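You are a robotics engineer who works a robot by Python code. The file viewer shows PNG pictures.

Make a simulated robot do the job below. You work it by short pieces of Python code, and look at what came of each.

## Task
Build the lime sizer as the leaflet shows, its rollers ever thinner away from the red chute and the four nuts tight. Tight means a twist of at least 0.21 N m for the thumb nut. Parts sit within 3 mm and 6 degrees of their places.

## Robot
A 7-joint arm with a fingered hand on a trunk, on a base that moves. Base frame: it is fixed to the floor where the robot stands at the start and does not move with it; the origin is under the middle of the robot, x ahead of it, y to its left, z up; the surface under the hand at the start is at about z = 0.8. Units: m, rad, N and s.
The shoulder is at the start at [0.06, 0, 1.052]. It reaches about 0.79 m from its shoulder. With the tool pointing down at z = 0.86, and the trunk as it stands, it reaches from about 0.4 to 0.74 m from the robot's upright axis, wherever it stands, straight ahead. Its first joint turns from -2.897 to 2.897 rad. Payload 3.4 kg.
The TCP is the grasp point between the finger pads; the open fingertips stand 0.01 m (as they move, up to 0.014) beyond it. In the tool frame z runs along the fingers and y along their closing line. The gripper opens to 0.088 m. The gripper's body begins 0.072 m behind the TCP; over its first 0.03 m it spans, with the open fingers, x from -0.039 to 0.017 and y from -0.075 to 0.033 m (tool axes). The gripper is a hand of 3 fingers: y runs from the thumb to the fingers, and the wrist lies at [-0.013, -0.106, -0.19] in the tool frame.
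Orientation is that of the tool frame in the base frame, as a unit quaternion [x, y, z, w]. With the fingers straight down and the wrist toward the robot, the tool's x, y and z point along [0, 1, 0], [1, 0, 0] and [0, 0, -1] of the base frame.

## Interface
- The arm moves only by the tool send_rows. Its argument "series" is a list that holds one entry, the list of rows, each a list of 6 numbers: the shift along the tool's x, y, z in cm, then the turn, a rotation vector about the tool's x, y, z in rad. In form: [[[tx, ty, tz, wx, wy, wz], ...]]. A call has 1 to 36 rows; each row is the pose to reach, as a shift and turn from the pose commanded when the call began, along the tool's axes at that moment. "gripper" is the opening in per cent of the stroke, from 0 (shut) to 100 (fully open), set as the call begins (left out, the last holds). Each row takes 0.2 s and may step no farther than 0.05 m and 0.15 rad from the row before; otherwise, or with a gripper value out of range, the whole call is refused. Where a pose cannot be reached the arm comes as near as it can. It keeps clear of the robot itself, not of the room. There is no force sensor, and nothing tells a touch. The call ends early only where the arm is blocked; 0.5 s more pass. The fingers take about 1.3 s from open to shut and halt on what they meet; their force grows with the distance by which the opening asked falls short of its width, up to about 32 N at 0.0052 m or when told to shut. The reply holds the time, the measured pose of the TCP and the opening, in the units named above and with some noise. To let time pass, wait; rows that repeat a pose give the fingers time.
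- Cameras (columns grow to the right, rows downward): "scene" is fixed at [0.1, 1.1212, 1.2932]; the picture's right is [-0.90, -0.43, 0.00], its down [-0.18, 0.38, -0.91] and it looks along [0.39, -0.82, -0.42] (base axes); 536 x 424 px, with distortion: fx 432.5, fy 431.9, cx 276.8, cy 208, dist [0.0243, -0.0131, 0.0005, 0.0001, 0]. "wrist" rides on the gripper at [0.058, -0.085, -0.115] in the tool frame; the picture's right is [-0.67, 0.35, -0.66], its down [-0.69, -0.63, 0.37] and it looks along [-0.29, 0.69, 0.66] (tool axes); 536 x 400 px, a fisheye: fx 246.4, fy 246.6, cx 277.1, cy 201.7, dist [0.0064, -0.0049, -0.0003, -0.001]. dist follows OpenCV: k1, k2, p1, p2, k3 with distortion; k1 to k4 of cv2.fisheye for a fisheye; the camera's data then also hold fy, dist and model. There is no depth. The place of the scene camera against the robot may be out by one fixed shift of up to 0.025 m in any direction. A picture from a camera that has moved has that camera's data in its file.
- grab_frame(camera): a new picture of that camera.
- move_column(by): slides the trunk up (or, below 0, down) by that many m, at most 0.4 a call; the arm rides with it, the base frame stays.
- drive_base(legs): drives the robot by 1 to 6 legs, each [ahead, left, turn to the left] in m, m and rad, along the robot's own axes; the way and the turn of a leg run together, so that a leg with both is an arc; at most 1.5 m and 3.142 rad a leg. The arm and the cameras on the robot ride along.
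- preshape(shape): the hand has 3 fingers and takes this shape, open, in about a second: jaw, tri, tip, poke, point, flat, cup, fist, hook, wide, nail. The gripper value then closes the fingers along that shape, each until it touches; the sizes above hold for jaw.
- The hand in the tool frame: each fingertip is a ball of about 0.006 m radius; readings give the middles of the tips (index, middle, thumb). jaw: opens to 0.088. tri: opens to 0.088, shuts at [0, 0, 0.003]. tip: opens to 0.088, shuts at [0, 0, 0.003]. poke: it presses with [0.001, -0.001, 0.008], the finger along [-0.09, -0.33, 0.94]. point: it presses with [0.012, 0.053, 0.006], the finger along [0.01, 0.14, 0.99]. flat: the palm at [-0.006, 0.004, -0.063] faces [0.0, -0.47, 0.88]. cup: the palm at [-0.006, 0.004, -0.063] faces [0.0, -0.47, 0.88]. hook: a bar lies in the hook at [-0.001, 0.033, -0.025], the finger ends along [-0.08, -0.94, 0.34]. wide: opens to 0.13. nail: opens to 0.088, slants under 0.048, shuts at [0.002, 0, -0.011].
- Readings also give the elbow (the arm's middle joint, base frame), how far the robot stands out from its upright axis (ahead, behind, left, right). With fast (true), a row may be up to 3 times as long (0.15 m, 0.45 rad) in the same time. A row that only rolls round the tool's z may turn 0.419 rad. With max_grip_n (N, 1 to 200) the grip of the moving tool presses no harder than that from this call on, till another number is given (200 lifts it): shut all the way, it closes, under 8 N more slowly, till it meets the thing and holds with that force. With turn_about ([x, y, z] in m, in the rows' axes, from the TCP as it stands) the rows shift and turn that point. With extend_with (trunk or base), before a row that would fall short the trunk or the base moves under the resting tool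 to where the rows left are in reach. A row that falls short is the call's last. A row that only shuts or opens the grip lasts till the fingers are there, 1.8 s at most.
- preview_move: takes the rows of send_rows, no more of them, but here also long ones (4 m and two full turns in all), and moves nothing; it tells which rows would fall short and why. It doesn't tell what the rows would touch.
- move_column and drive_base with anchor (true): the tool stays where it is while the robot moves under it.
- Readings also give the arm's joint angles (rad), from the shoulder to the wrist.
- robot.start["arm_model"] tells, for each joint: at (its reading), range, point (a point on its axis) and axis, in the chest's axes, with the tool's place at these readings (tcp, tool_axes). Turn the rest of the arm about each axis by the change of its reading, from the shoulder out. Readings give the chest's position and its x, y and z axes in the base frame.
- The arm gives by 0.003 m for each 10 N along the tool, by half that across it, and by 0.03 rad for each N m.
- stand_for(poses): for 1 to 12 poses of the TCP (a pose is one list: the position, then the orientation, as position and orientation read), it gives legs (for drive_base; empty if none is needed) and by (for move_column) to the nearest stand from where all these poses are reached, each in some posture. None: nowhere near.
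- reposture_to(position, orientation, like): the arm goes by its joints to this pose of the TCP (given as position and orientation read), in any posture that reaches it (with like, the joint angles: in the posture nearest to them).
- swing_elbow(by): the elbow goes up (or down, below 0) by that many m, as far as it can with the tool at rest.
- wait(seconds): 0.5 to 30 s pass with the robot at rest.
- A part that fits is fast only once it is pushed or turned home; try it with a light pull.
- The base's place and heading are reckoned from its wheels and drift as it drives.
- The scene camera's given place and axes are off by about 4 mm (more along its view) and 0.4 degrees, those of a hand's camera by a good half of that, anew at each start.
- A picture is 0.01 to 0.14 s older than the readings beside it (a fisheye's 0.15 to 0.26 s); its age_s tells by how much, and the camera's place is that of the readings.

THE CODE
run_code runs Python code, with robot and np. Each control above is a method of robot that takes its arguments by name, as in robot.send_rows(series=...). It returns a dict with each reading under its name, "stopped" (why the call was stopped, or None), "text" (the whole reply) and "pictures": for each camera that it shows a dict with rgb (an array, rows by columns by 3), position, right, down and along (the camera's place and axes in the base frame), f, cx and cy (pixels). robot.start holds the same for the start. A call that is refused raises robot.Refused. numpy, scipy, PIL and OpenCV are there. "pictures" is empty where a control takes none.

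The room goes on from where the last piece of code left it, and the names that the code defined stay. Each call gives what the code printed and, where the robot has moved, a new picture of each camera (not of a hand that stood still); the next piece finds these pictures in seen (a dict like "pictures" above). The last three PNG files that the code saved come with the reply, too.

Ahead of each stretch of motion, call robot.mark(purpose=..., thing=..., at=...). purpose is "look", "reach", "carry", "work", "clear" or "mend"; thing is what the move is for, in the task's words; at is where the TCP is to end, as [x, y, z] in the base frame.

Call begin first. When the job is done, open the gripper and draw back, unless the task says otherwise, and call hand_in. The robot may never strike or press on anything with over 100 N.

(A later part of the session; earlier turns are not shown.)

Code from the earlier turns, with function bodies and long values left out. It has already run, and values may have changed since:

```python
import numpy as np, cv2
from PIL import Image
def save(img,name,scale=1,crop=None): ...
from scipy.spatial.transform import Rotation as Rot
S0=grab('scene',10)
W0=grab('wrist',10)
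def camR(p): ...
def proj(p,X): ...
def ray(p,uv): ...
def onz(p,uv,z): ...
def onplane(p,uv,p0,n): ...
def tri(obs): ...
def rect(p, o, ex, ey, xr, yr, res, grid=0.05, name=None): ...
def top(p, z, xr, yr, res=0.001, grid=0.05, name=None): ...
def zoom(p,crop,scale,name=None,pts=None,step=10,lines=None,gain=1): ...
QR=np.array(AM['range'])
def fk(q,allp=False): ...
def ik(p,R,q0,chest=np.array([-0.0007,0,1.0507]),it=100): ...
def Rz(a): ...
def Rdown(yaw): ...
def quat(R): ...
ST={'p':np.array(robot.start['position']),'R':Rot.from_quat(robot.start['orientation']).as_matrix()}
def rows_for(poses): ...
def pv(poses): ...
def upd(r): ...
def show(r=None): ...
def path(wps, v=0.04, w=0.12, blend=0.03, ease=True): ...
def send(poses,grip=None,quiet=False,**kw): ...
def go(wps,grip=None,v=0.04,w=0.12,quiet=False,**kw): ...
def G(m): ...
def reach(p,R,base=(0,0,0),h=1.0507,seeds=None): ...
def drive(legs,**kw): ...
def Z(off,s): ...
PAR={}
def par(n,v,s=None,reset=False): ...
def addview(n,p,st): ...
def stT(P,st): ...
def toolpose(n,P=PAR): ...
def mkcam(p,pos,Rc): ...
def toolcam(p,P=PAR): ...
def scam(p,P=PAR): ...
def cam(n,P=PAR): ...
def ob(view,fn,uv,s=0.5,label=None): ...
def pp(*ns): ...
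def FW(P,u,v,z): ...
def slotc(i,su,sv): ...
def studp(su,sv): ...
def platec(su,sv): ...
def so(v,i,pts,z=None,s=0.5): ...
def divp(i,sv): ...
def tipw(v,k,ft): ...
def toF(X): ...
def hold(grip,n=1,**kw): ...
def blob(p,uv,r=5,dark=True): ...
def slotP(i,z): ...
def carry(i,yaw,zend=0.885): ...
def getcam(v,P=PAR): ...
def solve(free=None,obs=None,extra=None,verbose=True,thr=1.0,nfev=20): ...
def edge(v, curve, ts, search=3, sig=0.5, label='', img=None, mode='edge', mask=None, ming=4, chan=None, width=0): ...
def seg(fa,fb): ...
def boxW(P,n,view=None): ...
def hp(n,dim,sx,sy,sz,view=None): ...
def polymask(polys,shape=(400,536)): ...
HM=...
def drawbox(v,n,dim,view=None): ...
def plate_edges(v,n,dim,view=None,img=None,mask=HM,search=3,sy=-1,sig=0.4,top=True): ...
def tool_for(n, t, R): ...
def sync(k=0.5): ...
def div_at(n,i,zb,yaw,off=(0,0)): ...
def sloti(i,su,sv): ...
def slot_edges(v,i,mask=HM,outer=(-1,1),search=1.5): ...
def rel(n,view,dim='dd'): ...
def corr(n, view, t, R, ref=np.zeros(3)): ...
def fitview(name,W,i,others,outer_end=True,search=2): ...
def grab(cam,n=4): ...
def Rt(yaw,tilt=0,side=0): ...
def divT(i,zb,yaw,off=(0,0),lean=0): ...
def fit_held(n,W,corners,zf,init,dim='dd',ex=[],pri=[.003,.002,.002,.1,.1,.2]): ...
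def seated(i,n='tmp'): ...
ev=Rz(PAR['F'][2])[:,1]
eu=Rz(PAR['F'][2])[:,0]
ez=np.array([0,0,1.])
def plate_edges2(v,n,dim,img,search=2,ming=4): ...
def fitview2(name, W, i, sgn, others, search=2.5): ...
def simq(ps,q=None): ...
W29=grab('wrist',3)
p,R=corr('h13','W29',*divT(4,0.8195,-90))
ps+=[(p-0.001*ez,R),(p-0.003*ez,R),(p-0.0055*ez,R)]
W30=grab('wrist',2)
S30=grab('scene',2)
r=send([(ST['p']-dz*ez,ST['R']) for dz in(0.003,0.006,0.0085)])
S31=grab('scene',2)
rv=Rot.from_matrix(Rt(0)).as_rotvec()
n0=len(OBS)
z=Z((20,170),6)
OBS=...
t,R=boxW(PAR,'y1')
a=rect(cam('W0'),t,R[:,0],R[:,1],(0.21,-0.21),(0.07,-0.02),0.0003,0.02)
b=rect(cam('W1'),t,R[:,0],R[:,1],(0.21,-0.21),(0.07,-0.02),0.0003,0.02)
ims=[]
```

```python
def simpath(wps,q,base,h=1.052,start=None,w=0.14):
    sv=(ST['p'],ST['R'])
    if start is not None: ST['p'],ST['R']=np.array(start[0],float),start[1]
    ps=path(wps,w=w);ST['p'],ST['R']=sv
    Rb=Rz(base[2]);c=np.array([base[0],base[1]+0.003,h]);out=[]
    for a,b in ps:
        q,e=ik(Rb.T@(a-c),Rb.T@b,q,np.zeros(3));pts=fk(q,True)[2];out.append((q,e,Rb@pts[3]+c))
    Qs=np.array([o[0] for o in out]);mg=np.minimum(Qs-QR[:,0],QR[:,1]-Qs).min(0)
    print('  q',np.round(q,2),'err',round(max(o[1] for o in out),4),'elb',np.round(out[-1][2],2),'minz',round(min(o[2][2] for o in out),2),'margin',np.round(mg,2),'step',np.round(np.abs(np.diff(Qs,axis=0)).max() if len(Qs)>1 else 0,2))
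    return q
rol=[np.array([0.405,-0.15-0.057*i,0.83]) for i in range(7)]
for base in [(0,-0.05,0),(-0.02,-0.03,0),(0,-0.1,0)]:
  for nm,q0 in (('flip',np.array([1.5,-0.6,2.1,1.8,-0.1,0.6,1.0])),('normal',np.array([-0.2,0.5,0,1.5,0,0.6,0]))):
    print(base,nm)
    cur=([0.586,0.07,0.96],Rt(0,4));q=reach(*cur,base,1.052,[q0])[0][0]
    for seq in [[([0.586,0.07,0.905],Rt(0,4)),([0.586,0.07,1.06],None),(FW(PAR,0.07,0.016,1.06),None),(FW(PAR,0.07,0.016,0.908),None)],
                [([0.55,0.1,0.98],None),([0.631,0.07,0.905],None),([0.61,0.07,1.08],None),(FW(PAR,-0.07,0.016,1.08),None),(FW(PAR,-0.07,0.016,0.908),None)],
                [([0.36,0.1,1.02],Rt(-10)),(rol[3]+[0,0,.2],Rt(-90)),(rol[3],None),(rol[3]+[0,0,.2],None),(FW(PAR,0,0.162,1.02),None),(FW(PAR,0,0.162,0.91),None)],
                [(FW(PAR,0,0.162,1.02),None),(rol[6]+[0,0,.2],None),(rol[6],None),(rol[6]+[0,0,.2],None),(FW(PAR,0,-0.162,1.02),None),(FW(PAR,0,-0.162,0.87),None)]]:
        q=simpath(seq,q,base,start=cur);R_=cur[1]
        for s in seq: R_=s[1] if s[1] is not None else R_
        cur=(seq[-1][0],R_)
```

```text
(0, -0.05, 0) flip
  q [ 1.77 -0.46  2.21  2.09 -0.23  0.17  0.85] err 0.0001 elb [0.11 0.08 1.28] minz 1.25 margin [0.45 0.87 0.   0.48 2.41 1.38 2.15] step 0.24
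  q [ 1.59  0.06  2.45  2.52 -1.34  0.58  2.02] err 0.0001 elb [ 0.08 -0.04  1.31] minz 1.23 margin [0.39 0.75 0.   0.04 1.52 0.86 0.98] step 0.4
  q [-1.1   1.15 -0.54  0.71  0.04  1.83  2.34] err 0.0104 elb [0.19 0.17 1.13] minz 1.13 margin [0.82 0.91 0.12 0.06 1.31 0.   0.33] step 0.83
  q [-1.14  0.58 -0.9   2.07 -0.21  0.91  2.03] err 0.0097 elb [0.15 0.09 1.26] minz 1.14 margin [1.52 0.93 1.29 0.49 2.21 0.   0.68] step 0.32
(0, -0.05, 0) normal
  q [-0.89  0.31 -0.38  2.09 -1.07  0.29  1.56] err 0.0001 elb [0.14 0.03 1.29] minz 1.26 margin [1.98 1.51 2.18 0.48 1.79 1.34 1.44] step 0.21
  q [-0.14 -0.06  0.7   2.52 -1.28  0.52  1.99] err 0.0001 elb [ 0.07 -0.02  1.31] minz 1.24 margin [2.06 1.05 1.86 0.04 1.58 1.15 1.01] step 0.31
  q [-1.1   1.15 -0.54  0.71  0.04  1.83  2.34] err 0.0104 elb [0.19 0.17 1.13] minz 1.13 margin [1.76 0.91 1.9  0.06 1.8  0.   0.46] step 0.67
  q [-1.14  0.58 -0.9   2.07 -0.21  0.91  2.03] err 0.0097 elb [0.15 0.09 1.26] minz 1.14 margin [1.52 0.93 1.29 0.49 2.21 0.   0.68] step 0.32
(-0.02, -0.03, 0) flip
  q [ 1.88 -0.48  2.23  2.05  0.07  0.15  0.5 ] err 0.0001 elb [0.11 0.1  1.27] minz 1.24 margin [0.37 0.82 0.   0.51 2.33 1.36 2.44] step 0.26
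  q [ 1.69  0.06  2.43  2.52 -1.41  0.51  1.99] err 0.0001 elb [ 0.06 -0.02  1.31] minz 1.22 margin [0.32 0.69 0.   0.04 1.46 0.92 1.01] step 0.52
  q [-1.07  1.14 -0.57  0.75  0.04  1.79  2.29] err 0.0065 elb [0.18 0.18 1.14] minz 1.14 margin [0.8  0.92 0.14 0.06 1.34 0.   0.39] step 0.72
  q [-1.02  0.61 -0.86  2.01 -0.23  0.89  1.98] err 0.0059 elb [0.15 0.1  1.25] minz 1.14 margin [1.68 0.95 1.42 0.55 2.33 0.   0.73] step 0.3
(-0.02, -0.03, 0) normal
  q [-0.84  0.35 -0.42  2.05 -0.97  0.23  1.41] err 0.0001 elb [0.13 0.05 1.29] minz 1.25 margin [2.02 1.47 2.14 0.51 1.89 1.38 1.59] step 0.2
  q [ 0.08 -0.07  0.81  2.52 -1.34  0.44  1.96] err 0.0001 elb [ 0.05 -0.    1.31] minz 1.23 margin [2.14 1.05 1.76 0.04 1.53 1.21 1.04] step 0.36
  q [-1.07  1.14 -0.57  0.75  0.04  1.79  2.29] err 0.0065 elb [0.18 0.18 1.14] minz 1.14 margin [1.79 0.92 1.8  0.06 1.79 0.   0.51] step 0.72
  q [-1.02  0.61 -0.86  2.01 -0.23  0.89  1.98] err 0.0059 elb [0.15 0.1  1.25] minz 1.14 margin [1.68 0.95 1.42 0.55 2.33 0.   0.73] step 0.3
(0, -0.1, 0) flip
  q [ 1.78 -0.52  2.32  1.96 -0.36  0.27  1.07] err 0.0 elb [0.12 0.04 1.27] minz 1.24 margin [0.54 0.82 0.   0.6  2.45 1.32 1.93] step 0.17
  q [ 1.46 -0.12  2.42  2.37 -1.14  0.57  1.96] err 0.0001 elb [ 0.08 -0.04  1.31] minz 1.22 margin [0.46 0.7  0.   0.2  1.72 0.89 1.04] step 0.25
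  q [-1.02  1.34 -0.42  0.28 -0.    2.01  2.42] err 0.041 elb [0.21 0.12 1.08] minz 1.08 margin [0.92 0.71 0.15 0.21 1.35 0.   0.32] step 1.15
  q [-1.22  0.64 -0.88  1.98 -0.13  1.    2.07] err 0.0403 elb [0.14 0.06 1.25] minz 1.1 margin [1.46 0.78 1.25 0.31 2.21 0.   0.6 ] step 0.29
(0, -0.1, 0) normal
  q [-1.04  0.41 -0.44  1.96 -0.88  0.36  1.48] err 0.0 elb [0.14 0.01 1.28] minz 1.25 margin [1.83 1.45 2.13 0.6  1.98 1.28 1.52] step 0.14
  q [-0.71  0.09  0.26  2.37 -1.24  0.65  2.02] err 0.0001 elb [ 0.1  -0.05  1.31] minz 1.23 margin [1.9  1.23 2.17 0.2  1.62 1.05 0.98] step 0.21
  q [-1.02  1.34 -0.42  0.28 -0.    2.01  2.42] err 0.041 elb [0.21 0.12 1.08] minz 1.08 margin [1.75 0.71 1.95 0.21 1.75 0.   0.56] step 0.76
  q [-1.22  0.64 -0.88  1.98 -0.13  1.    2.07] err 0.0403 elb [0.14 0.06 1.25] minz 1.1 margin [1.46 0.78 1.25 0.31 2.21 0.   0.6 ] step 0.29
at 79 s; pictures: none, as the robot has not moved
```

```python
for base,h in [((0,0.243,0),0.952),((-0.01,0.02,0),0.952),((-0.01,0.02,0),0.92)]:
    print(base,h);q=ST['q'].copy();dy=base[1]-0.243
    cur=(ST['p']+[0,0,0.2+h-1.052]+[base[0],dy,0],ST['R']);q=reach(*cur,base,h,[q])[0][0]
    for seq in [[([0.586,0.07,1.0],Rt(0,4)),([0.586,0.07,0.905],Rt(0,4)),([0.586,0.07,0.95],None),([0.54,0.1,1.06],None),(FW(PAR,0.07,0.016,1.06),None),(FW(PAR,0.07,0.016,0.908),None)],
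                [([0.55,0.1,0.98],None),([0.631,0.07,0.905],None),([0.631,0.07,0.95],None),([0.54,0.1,1.08],None),(FW(PAR,-0.07,0.016,1.08),None),(FW(PAR,-0.07,0.016,0.908),None)]]:
        q=simpath(seq,q,base,h,start=cur);R_=cur[1]
        for s in seq: R_=s[1] if s[1] is not None else R_
        cur=(seq[-1][0],R_)
```

```text
(0, 0.243, 0) 0.952
  q [ 1.71 -0.02  1.33  2.09  0.6   0.44 -0.81] err 0.0001 elb [0.09 0.24 1.21] minz 1.15 margin [0.   0.81 0.23 0.48 1.66 0.94 1.77] step 0.53
  q [ 1.34 -0.64  0.57  2.54  1.13  0.89 -1.38] err 0.0001 elb [0.05 0.38 1.18] minz 1.13 margin [1.21 0.74 1.24 0.02 1.73 0.65 1.62] step 0.37
(-0.01, 0.02, 0) 0.952
  q [ 1.99 -0.03  2.31  2.06 -0.54  0.43  0.78] err 0.0001 elb [0.09 0.04 1.21] minz 1.18 margin [0.36 1.06 0.11 0.5  2.22 1.12 1.74] step 0.26
  q [ 1.53  0.77  2.35  2.52 -1.3   1.09  1.5 ] err 0.0001 elb [ 0.08 -0.14  1.16] minz 1.15 margin [0.23 0.9  0.   0.04 1.56 0.51 1.5 ] step 0.3
(-0.01, 0.02, 0) 0.92
  q [ 1.3   0.22  1.74  2.   -0.85  0.65  0.97] err 0.0001 elb [ 0.1  -0.02  1.18] minz 1.13 margin [0.54 1.16 0.64 0.56 1.78 0.86 1.74] step 0.21
  q [ 1.48  0.83  2.39  2.44 -1.26  1.22  1.43] err 0.0001 elb [ 0.09 -0.15  1.11] minz 1.11 margin [1.12 1.22 0.   0.12 1.6  0.42 1.58] step 0.47
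at 79 s; pictures: none, as the robot has not moved
```

```python
ev=Rz(PAR['F'][2])[:,1];eu=Rz(PAR['F'][2])[:,0]
p0=ST['p']+[0,0,0.001]
g=PAR['y1'][:3]+0.0165*ev-0.002*eu-0.017*ez
robot.mark(purpose='clear',thing='blue divider 4',at=(p0+0.06*ez).tolist())
r=send([(p0+dz*ez,ST['R']) for dz in(0,0.001,0.008,0.025,0.06)],grip=G(0.020))
robot.mark(purpose='reach',thing='yellow side plate 1',at=g.tolist())
wp=[([p0[0]+0.01,p0[1]+0.02,1.0],Rt(-85,4),.045),([0.50,0.06,1.06],Rt(-45,4),.045),([g[0],g[1],1.075],Rt(0,4),.04)]
ps=path(wp,w=0.14);print(pv(ps));o=simq(ps)
```

```text
t 80.2 stopped None pos [0.4031, -0.0376, 0.905] cmd [ 0.403  -0.0375  0.9063] dp mm [ 0.1 -0.1 -1.3] drot deg [-0.15 -0.06  0.03] gap 0.0198 
 q [2.644, -0.653, 2.056, 2.032, -0.298, 0.435, 1.435] base [0.0005, 0.2429, -0.007] chest [0.0008, 0.2457, 1.0509]
every row is in reach
fingertips at the last pose, as now bent (base frame): [[0.601, 0.076, 1.072], [0.601, 0.062, 1.072], [0.568, 0.073, 1.07]]
sim: q end [ 2.86 -0.59  2.1   1.36  1.05  0.96 -0.9 ] max err 0.0001 elbow end [0.223 0.26  1.258] min elbow z 1.258 max step 0.31
at 80 s; pictures: scene, wrist
```

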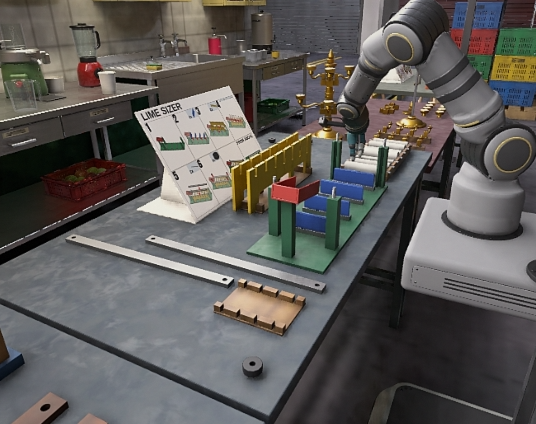

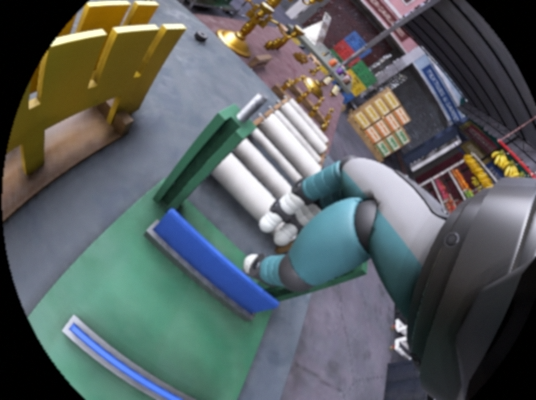

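```python
def column(by,**kw):
    r=robot.move_column(by=by,**kw);upd(r)
    if not kw.get('anchor'): ST['p']=ST['p']+[0,0,by]
    show();return r
r=send(ps);print(r['elbow'])
W32=grab('wrist',3)
r=column(-0.11);print(r['text'])
W33=grab('wrist',4);S33=grab('scene',2)
save(W33['rgb'],'a.png',3)
```

```text
t 83.4 stopped None pos [0.585, 0.0719, 1.074] cmd [0.5845 0.0722 1.075 ] dp mm [ 0.5 -0.3 -1. ] drot deg [0.06 0.11 0.24] gap 0.0199 
 q [2.864, -0.602, 2.094, 1.351, 1.059, 0.97, -0.909] base [0.0005, 0.2429, -0.007] chest [0.0006, 0.2457, 1.0513]
[0.224, 0.2588, 1.2577]
t 85.4 stopped None pos [0.5838, 0.0725, 0.9647] cmd [0.5845 0.0722 0.965 ] dp mm [-0.7  0.3 -0.3] drot deg [0.14 0.19 0.16] gap 0.0199 
 q [2.864, -0.604, 2.093, 1.351, 1.063, 0.972, -0.908] base [0.0005, 0.2429, -0.007] chest [0.0006, 0.244, 0.9425]
time_s: 85.4
position: [0.5838, 0.0725, 0.9647]
orientation: [0.717, 0.697, 0.024, 0.023]
finger_gap: 0.0199
shape: jaw
fingertips: [[0.005, 0.0165, 0.003], [-0.0096, 0.0165, 0.0035], [0.0014, -0.0171, 0.0015]]
joint angles: [2.864, -0.604, 2.093, 1.351, 1.063, 0.972, -0.908]
elbow: [0.2244, 0.2617, 1.1468]
trunk travel left (down, up): [-0.415, 0.175]
robot x, y, heading: [0.0005, 0.2429, -0.007]
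stands out: [0.631, 0.245, 0.262, 0.262]
chest position: [0.0006, 0.244, 0.9425]
chest axes: [[1.0, -0.0027, 0.0001], [0.0027, 1.0, -0.0004], [-0.0001, 0.0004, 1.0]]
at 85 s; pictures: scene, wrist, a.png
```

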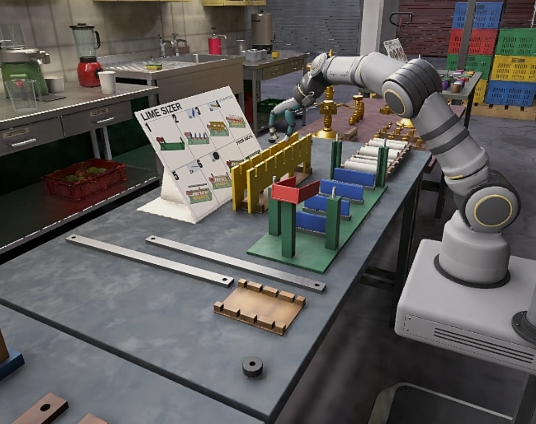

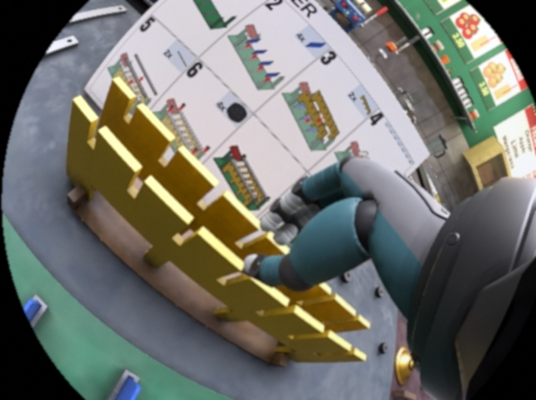

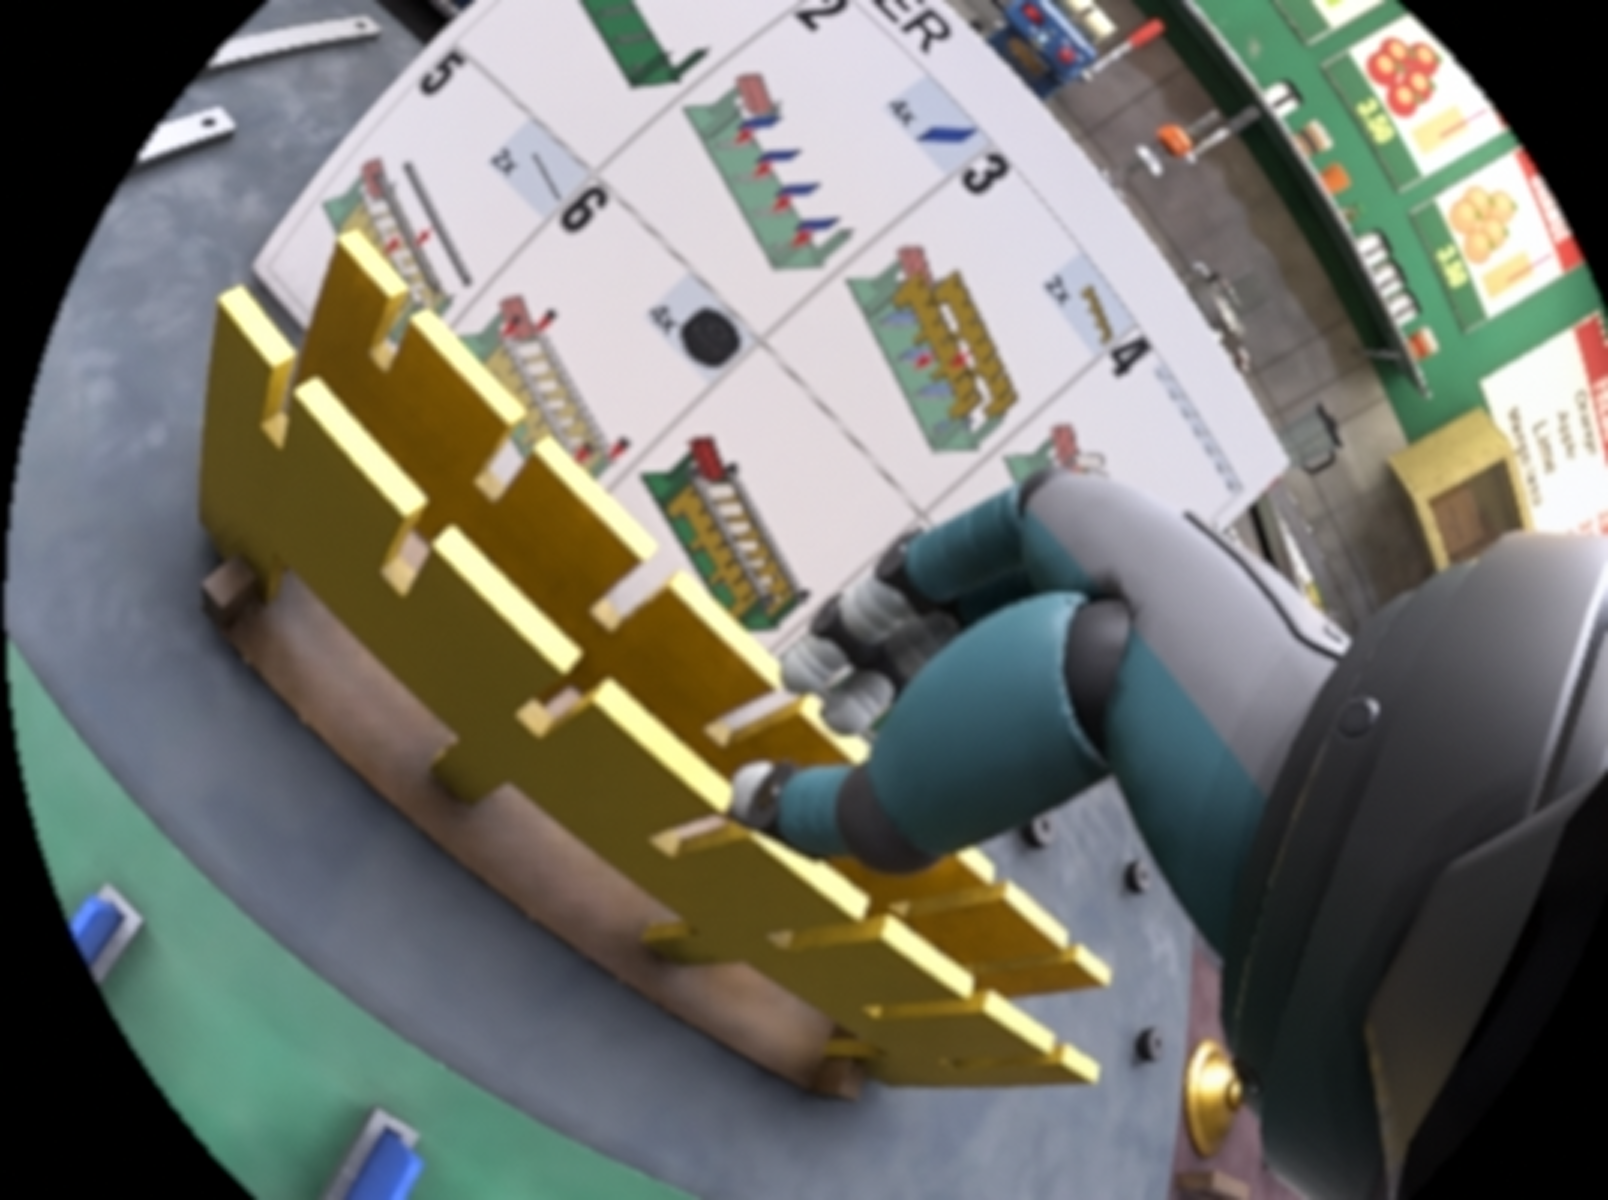

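```python
addview('W33',W33,1);addview('W32',W32,1)
n0=len(OBS);z=Z((0,0),3)
ob('W33','bA2',z(209,122),.4);ob('W33','bB2',z(358,28),.5)
ob('W33',hp('y1','yd',1,-1,0),z(220,298),.6);ob('W33',hp('y1','yd',1,1,0),z(241,285),.6);ob('W33',hp('y1','yd',-1,-1,0),z(1096,1082),.6);ob('W33',hp('y1','yd',-1,1,0),z(1101,1069),.6)
ob('W33',hp('y2','yd',1,-1,0),z(338,238),.6);ob('W33',hp('y2','yd',1,1,0),z(357,226),.6);ob('W33',hp('y2','yd',-1,-1,0),z(1108,985),.6);ob('W33',hp('y1','yd',1,-1,1),z(199,520),1);ob('W33',hp('y1','yd',-1,-1,1),z(880,1086),1)
ob('W33',slotc(3,1,1),z(380,1108),.6);ob('W33',slotc(3,1,-1),z(420,1133),.6);ob('W33',slotc(2,1,1),z(107,884),.6);ob('W33',slotc(2,1,-1),z(143,921),.6)
YO=[o for o in OBS if o[4] in('y1','y2')]+[o for o in OBS if o[4]=='top' and o[0] in('W0','W1')]
solve(['yd','y1','y2','v_W33','v_W0','v_W1'],[o for o in OBS if o[0] in('W0','W1','W33') or o[4] in('y1','y2')],[],thr=1.3);pp('yd','y1','y2','v_W33')
ey=-ev;BL=np.array([0.6939,0.3454,0.803]);up=np.array([0.5113,-0.0116,0.8593])
a=rect(cam('W33'),BL,ey,up,(0.1,0.42),(0.28,0.02),0.00025,0,'b.png')
a=rect(cam('W32'),BL,ey,up,(0.1,0.42),(0.28,0.02),0.00025,0,'c.png')
zoom(W33,(50,60,390,380),4,'a.png',lines=drawbox('W33','y1','yd')+drawbox('W33','y2','yd'))
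```

```text
rms 0.369
   W33 bB2 [119.   9.] [ 1.3 -0.8]
   W33 None [118.7  75. ] [-0.2  1.3]
yd [0.3891 0.0072 0.1187] +- [0.0007 0.0005 0.0009]
y1 [0.5863 0.0555 0.9229 2.2507 2.1781 0.0157] +- [0.0004 0.0005 0.0004 0.004  0.0044 0.008 ]
y2 [0.6312 0.0565 0.9225 2.2542 2.1857 0.0051] +- [0.0005 0.0005 0.0005 0.0062 0.006  0.012 ]
v_W33 [-0.0004  0.0006 -0.0006  0.0004 -0.0005  0.0001] +- [0.0003 0.0003 0.0003 0.0011 0.0013 0.001 ]
at 85 s; pictures: b.png, c.png, a.png
```

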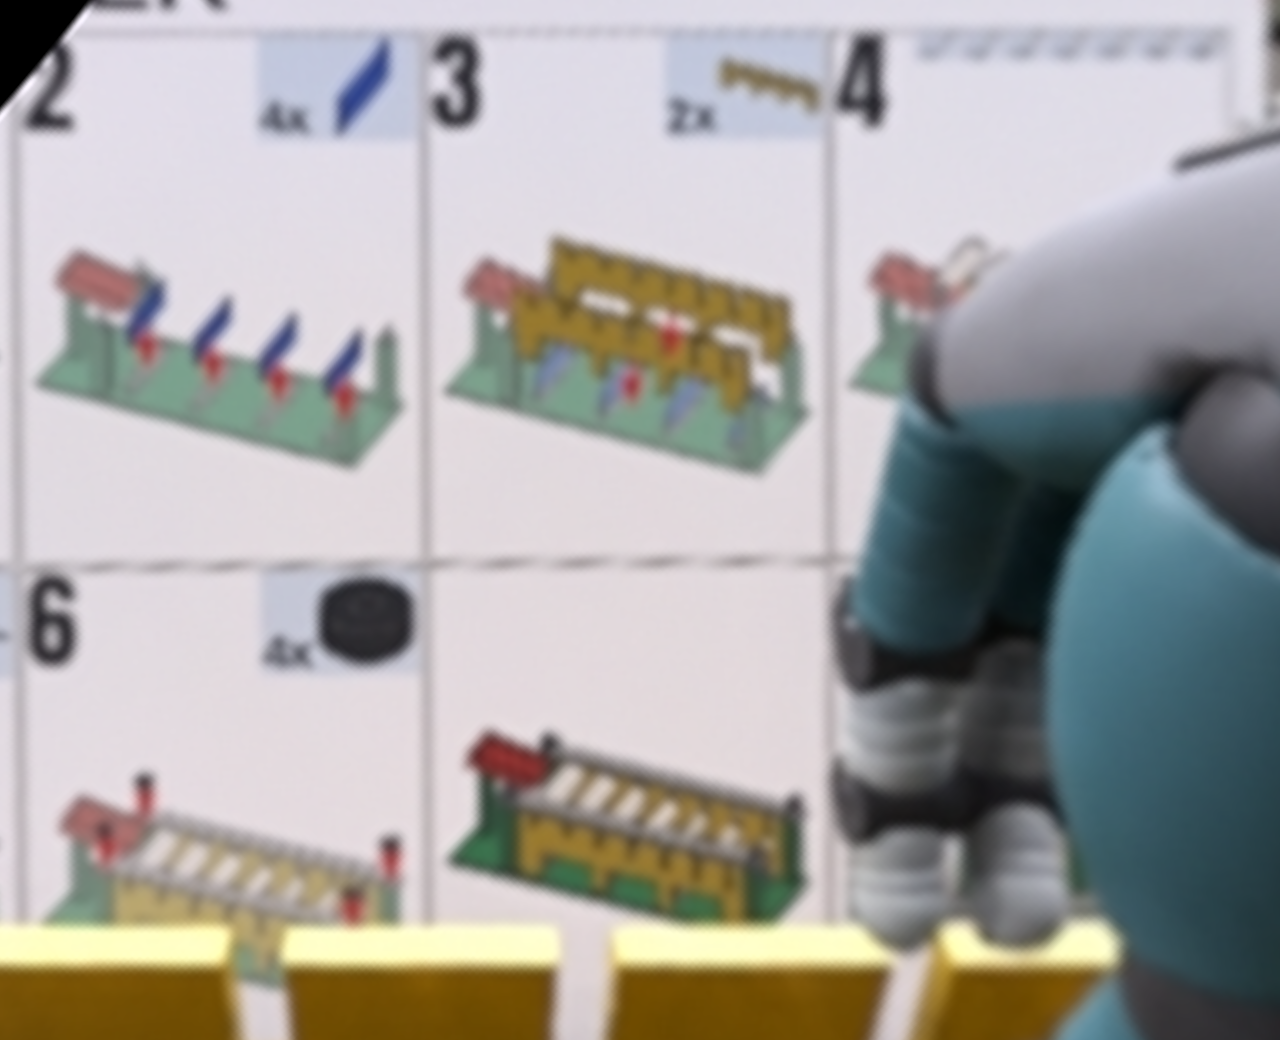

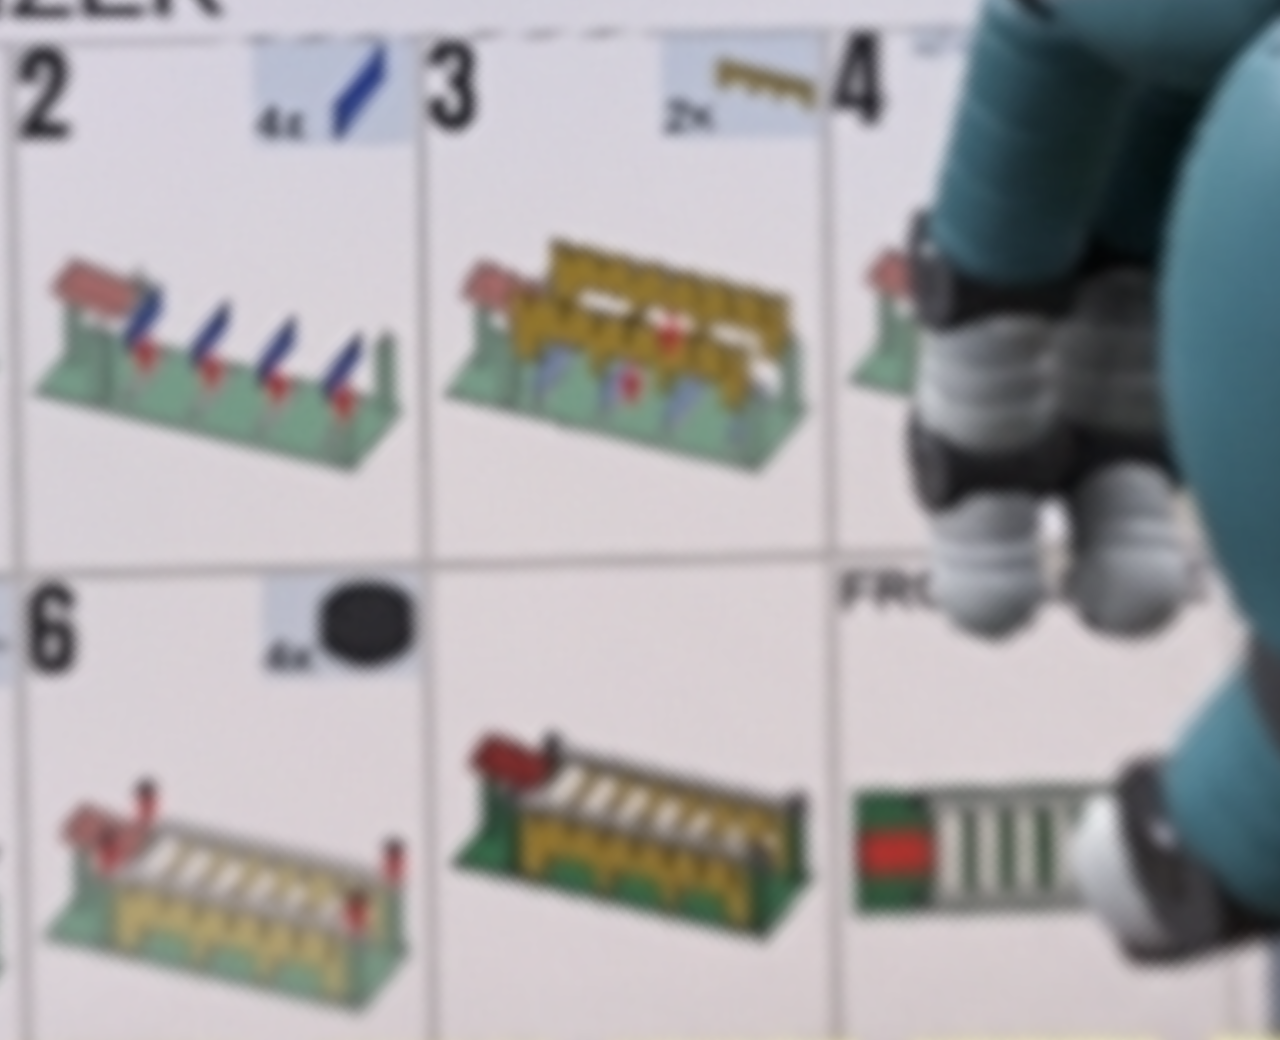

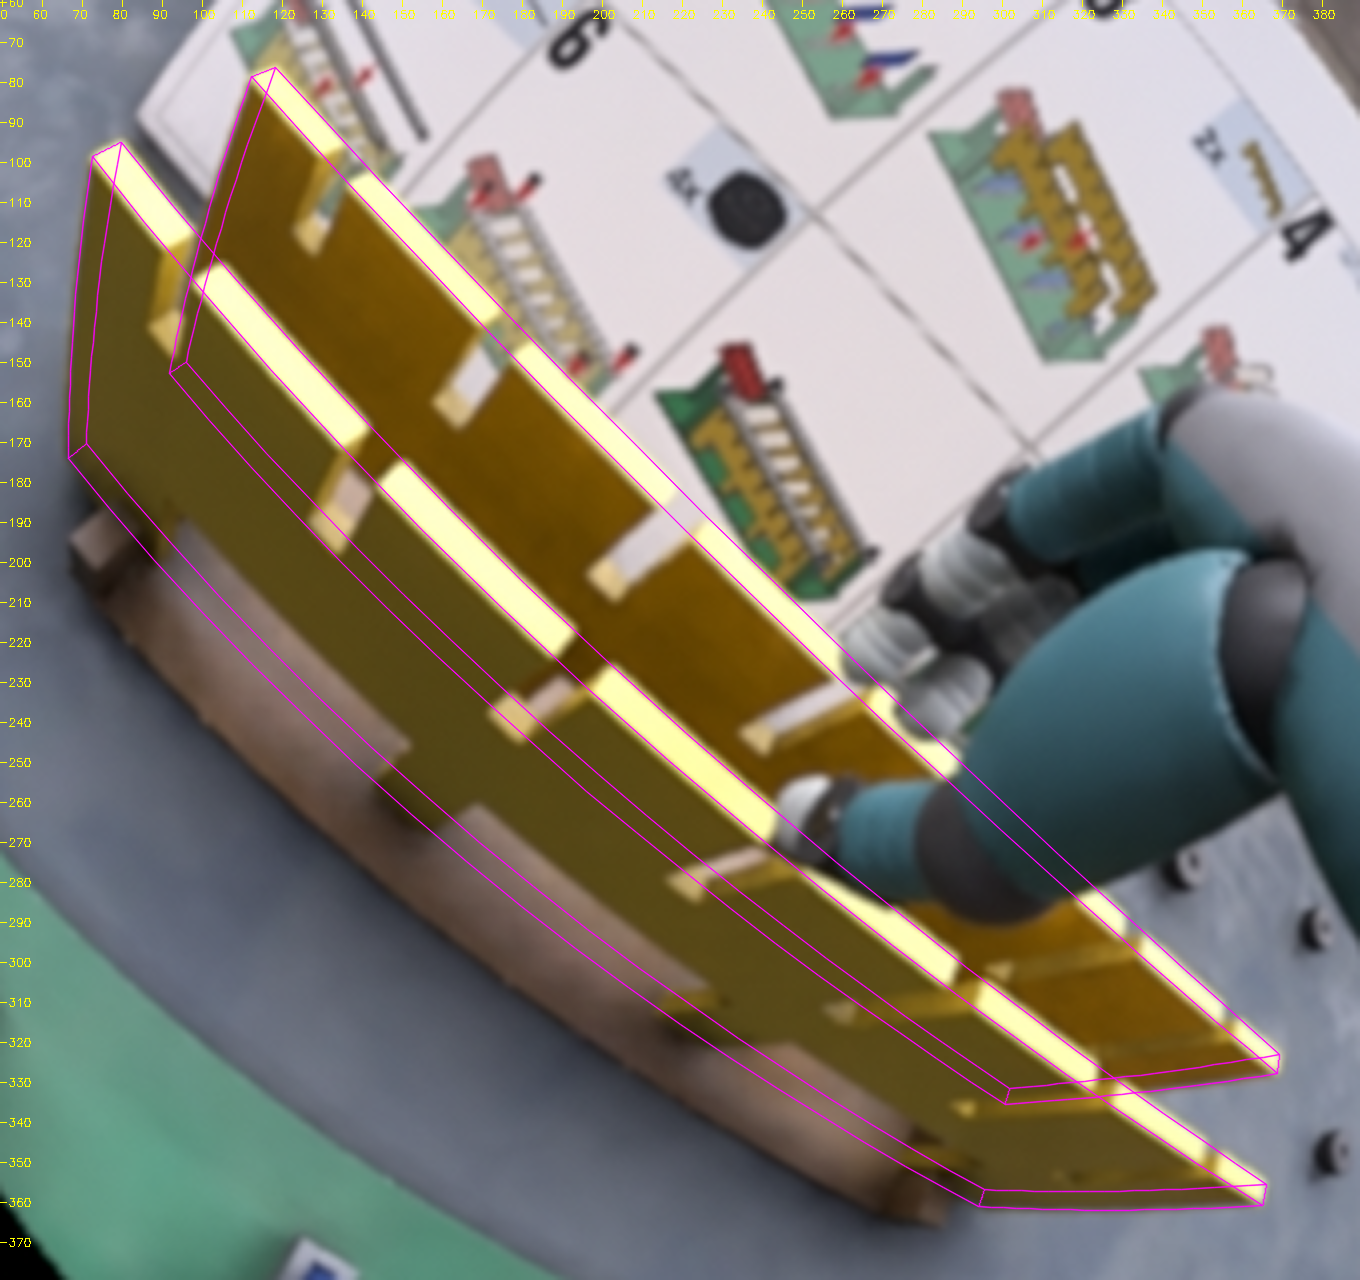

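```python
g=PAR['y1'][:3]+0.0165*ev-0.002*eu-0.017*ez
r=go([(g+0.025*ez,None,.025),(g,None,.012)],ease=False)
r=hold(0,max_grip_n=200);print(r['fingertips'])
W34=grab('wrist',2)
robot.mark(purpose='carry',thing='yellow side plate 1',at=FW(PAR,0.07,0.016,0.909).tolist())
r=go([(ST['p']+[0,0,0.03],None,0.010),(ST['p']+[-0.002,0,0.045],None,0.015)],ease=False);print(r['fingertips'])
W35=grab('wrist',3);S35=grab('scene',2)
save(W35['rgb'],'a.png',3);zoom(S35,(222,92,332,222),10,'b.png')
```

```text
t 86.8 stopped None pos [0.5843, 0.0727, 0.9048] cmd [0.5848 0.072  0.9059] dp mm [-0.5  0.7 -1.1] drot deg [0.14 0.19 0.16] gap 0.0199 
 q [2.784, -0.742, 1.983, 1.485, 1.321, 0.939, -1.093] base [0.0005, 0.2429, -0.007] chest [0.0007, 0.244, 0.9422]
t 88.5 stopped None pos [0.5845, 0.0728, 0.9043] cmd [0.5848 0.072  0.9059] dp mm [-0.3  0.8 -1.6] drot deg [0.22 0.27 0.24] gap 0.0008 
 q [2.784, -0.742, 1.983, 1.485, 1.321, 0.939, -1.094] base [0.0005, 0.2429, -0.007] chest [0.0008, 0.244, 0.9422]
[[0.0049, 0.0059, 0.0035], [-0.0109, 0.0072, 0.0026], [0.0, -0.0085, 0.0022]]
t 90.0 stopped None pos [0.5839, 0.0718, 0.9502] cmd [0.5828 0.072  0.9509] dp mm [ 1.1 -0.2 -0.7] drot deg [0.06 0.27 0.24] gap 0.0005 
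 q [2.782, -0.714, 1.922, 1.389, 1.246, 1.03, -0.99] base [0.0005, 0.2429, -0.007] chest [0.0008, 0.2439, 0.9422]
[[0.0049, 0.0059, 0.0035], [-0.0104, 0.0067, 0.0043], [0.0, -0.0085, 0.0022]]
at 90 s; pictures: scene, wrist, a.png, b.png
```

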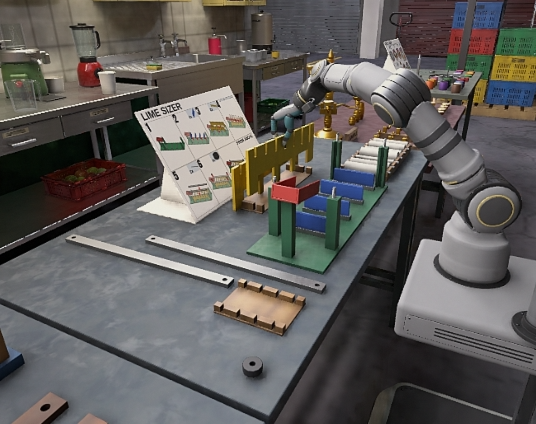

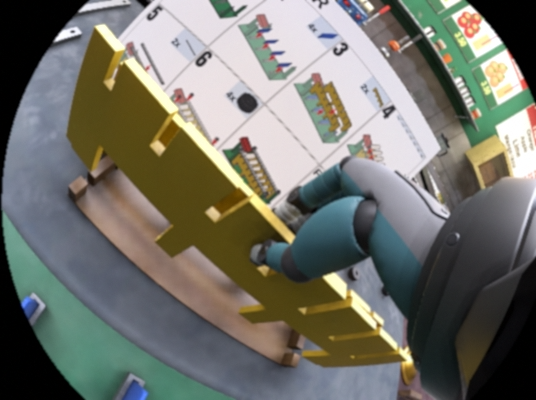

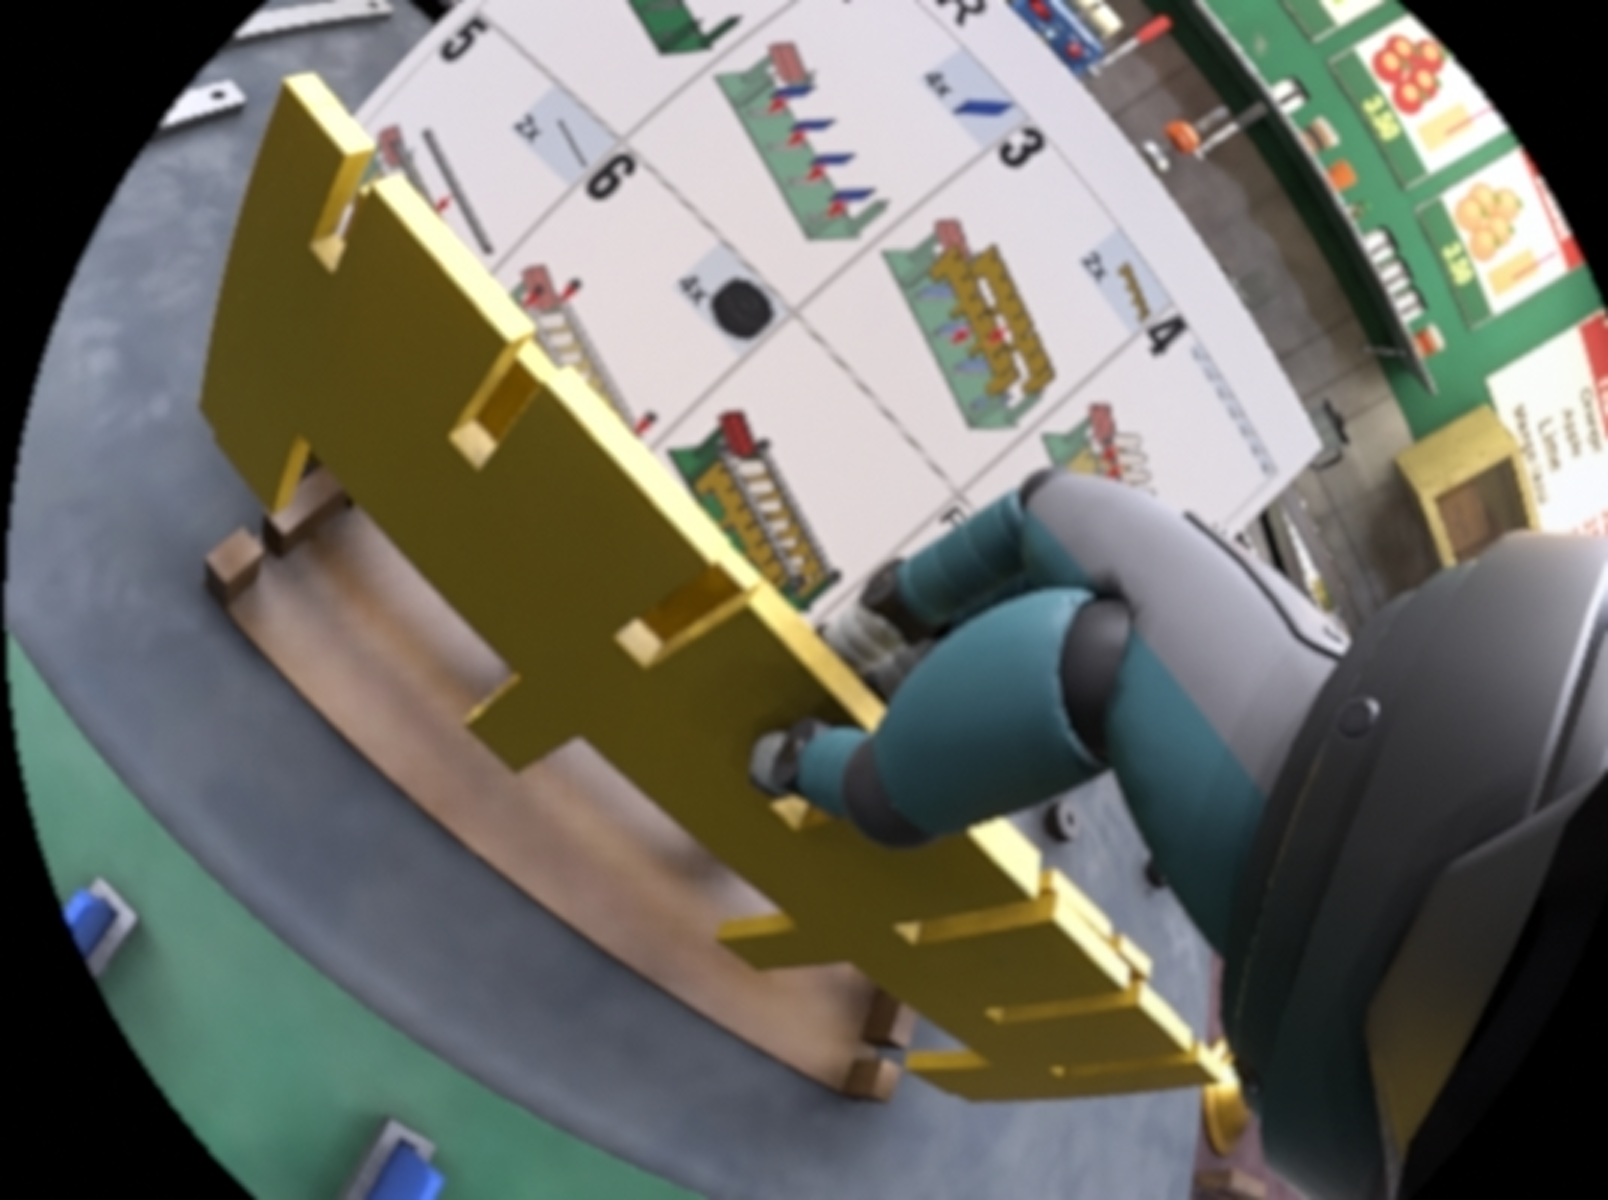

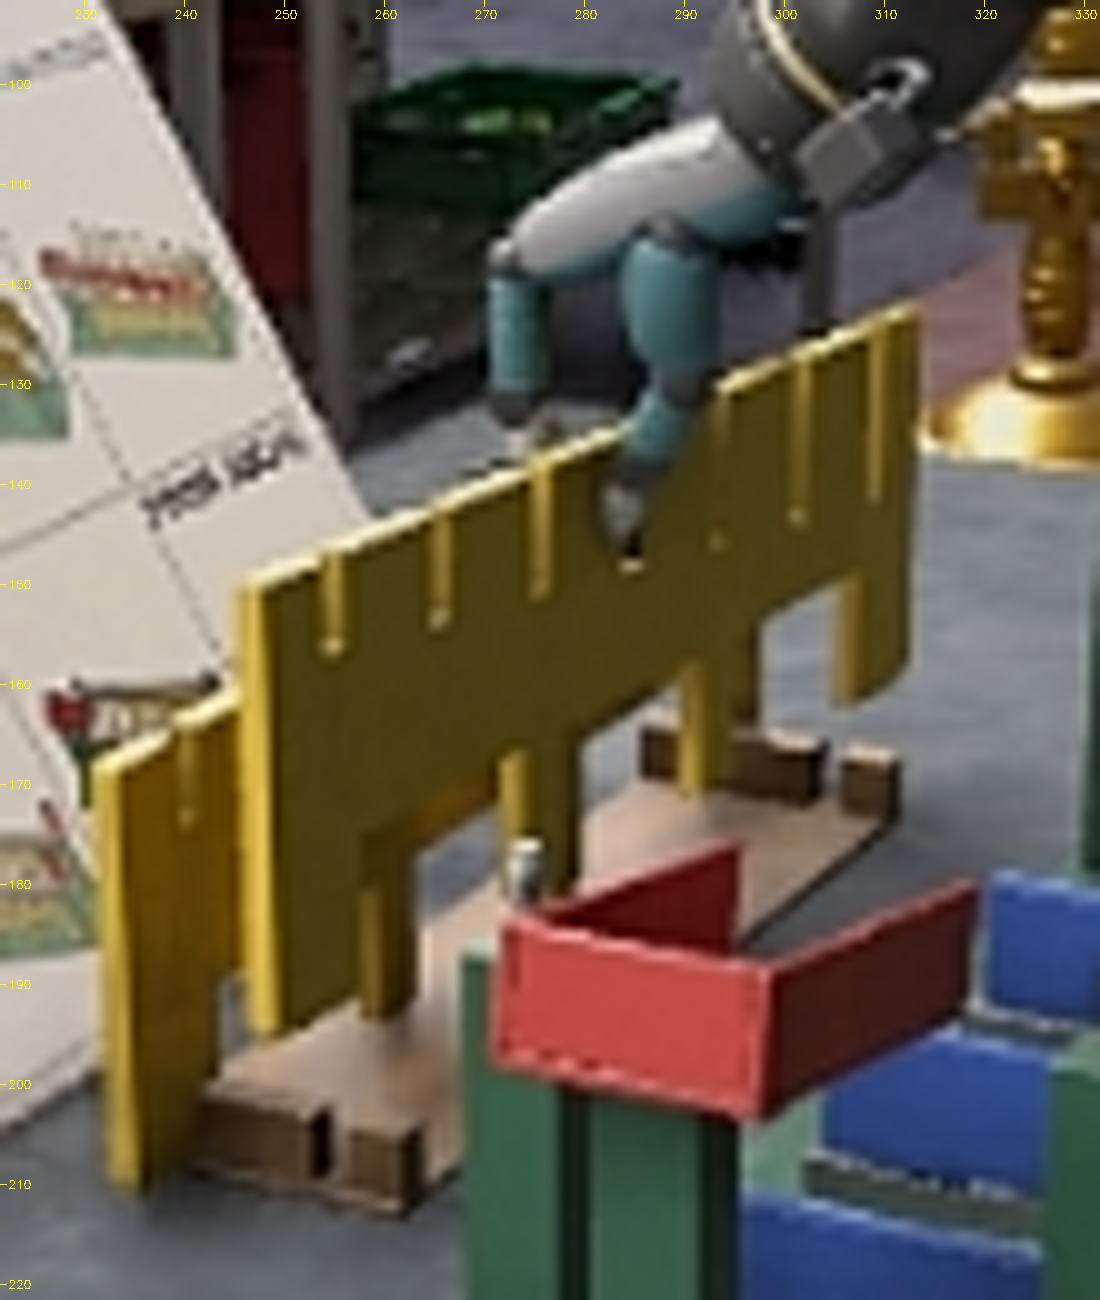

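```python
addview('W35',W35,1);n0=len(OBS);z=Z((0,0),3)
ob('W35','bA2',z(218,95),.4);ob('W35',slotc(3,1,1),z(394,1118),.6);ob('W35',slotc(3,1,-1),z(436,1143),.6);ob('W35',slotc(2,1,1),z(101,877),.6);ob('W35',slotc(2,1,-1),z(138,914),.6)
par('g1',[-0.0165,0.003,-0.018,0.07,0,0],[.003,.003,.003,.1,.1,.1])
def ypt(n,x,sy,zz,view=None):
    def f(P):
        t,R=boxW(P,n,view);return t+R@np.array([x,sy*P['yd'][1]/2,zz if zz is not None else P['yd'][2]])
    return f
def yedges(n,img,search=3,v='tool',view=None):
    h=lambda *a:hp(n,'yd',*a,view);E=[];ch=[.5,.5,-1];kw=dict(img=img,mask=HM if v=='tool' else None,ming=4)
    E+=edge(v,seg(h(1,-1,0),h(1,-1,1)),np.linspace(.1,.95,12),search,.4,'end+',mode='edge',chan=ch,**kw)
    E+=edge(v,seg(h(-1,-1,0),h(-1,-1,1)),np.linspace(.1,.95,12),search,.4,'end-',mode='edge',chan=ch,**kw)
    for a,b in((.155,.192),(.047,.061),(-.061,-.047),(-.192,-.155)):
        E+=edge(v,seg(ypt(n,a,-1,None,view),ypt(n,b,-1,None,view)),np.linspace(.1,.9,5 if b-a>.02 else 2),search,.4,'foot',mode='edge',chan=ch,**kw)
    for c in(.178,.135,.081,.027,-.081,-.135,-.178):
        hw=.012 if abs(c)>.17 else .018
        E+=edge(v,seg(ypt(n,c-hw,-1,0,view),ypt(n,c+hw,-1,0,view)),np.linspace(0,1,4),search,.6,'top',mode='edge',chan=[.5,.5,0],**kw)
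    return E
ob('tool',hp('g1','yd',1,-1,0),z(285,78),.7);ob('tool',hp('g1','yd',1,1,0),z(314,71),.7);ob('tool',hp('g1','yd',1,-1,1),z(199,405),.7);ob('tool',hp('g1','yd',-1,-1,1),z(971,1101),.7);ob('tool',hp('g1','yd',-1,-1,0),z(1222,1086),1)
z=Z((222,92),10)
ob('S',hp('g1','yd',1,0,0,'W35'),z(250,582),.4);ob('S',hp('g1','yd',1,0,1,'W35'),z(265,1036),.4);ob('S',hp('g1','yd',-1,0,0,'W35'),z(910,306),.4);ob('S',hp('g1','yd',-1,-1,1,'W35'),z(911,668),.5)
solve(['g1','v_W35'],OBS[n0:],[])
OBS+=yedges('g1',W35['rgb'],2)
YO=[o for o in OBS[:n0] if o[0]=='W33' or o[4] in('y1','y2')]
solve(['g1','v_W35','yd','y1','y2'],OBS[n0:]+YO,[]);pp('g1','yd');print(np.degrees(PAR['g1'][3:]))
zoom(W35,(50,10,420,390),3,'a.png',lines=drawbox('tool','g1','yd'))
def yT(su,zb,off=(0,0),roll=0):
    R=Rt(0,0,roll);return FW(PAR,su*PAR['stud'][0]+off[0],off[1],zb)-R[:,2]*PAR['yd'][2],R
p,R=tool_for('g1',*yT(1,0.963));print(p)
wp=[([0.57,0.08,1.0],None,.03),([0.535,0.105,1.055],R,.03),(p+[0.012,0,0.003],R,.03),(p,R,.012)]
ps=path(wp);ps.append(ps[-1]);print(pv(ps));o=simq(ps)
```

```text
rms 1.167
   W35 bA2 [72.3 31.3] [-0.9  1.6]
   W35 None [131.  372.3] [-2.5 -0.8]
   W35 None [145.  380.7] [-1.6 -0.1]
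   W35 None [ 45.7 304.3] [0.2 1.3]
   tool None [ 66.  134.7] [0.4 2.1]
   tool None [323.3 366.7] [-3.8 -0. ]
   tool None [407.  361.7] [-1.2  0. ]
   S None [312.6 122.2] [ 0.1 -1. ]
rms 0.637
   W35 bA2 [72.3 31.3] [-1.   1.7]
   W35 None [131.  372.3] [-2.4 -0.7]
   W35 None [145.  380.7] [-1.5 -0.1]
   W35 None [ 45.7 304.3] [0.2 1.4]
   tool None [104.3  23.3] [-0.4  1.1]
   tool None [ 66.  134.7] [-0.4  3.4]
   tool None [323.3 366.7] [-2.7 -0.3]
   tool None [407.  361.7] [-0.7 -1.2]
   edge tool foot 1 -1.1 0.0
   S None [312.6 122.2] [-0.4 -1.2]
   S None [312.6 158.4] [-0.4 -1.2]
   W33 bB2 [119.   9.] [ 1.3 -0.8]
   W33 None [118.7  75. ] [0.1 1.1]
   W33 None [293.  361.7] [ 1.6 -0.3]
g1 [-0.0185  0.0014 -0.0185  0.0823  0.0304  0.0206] +- [0.0006 0.0003 0.0003 0.0033 0.0018 0.0014]
yd [0.3894 0.0078 0.118 ] +- [0.0006 0.0004 0.0006]
[4.7156 1.7394 1.1799]
[0.4785 0.1401 1.0619]
every row is in reach
fingertips at the last pose, as now bent (base frame): [[0.484, 0.144, 1.058], [0.484, 0.129, 1.058], [0.47, 0.14, 1.058]]
sim: q end [ 1.87 -0.45  1.14  1.67  0.9   1.11 -0.83] max err 0.0 elbow end [0.121 0.33  1.183] min elbow z 1.138 max step 0.28
at 90 s; pictures: scene, wrist, a.png
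```

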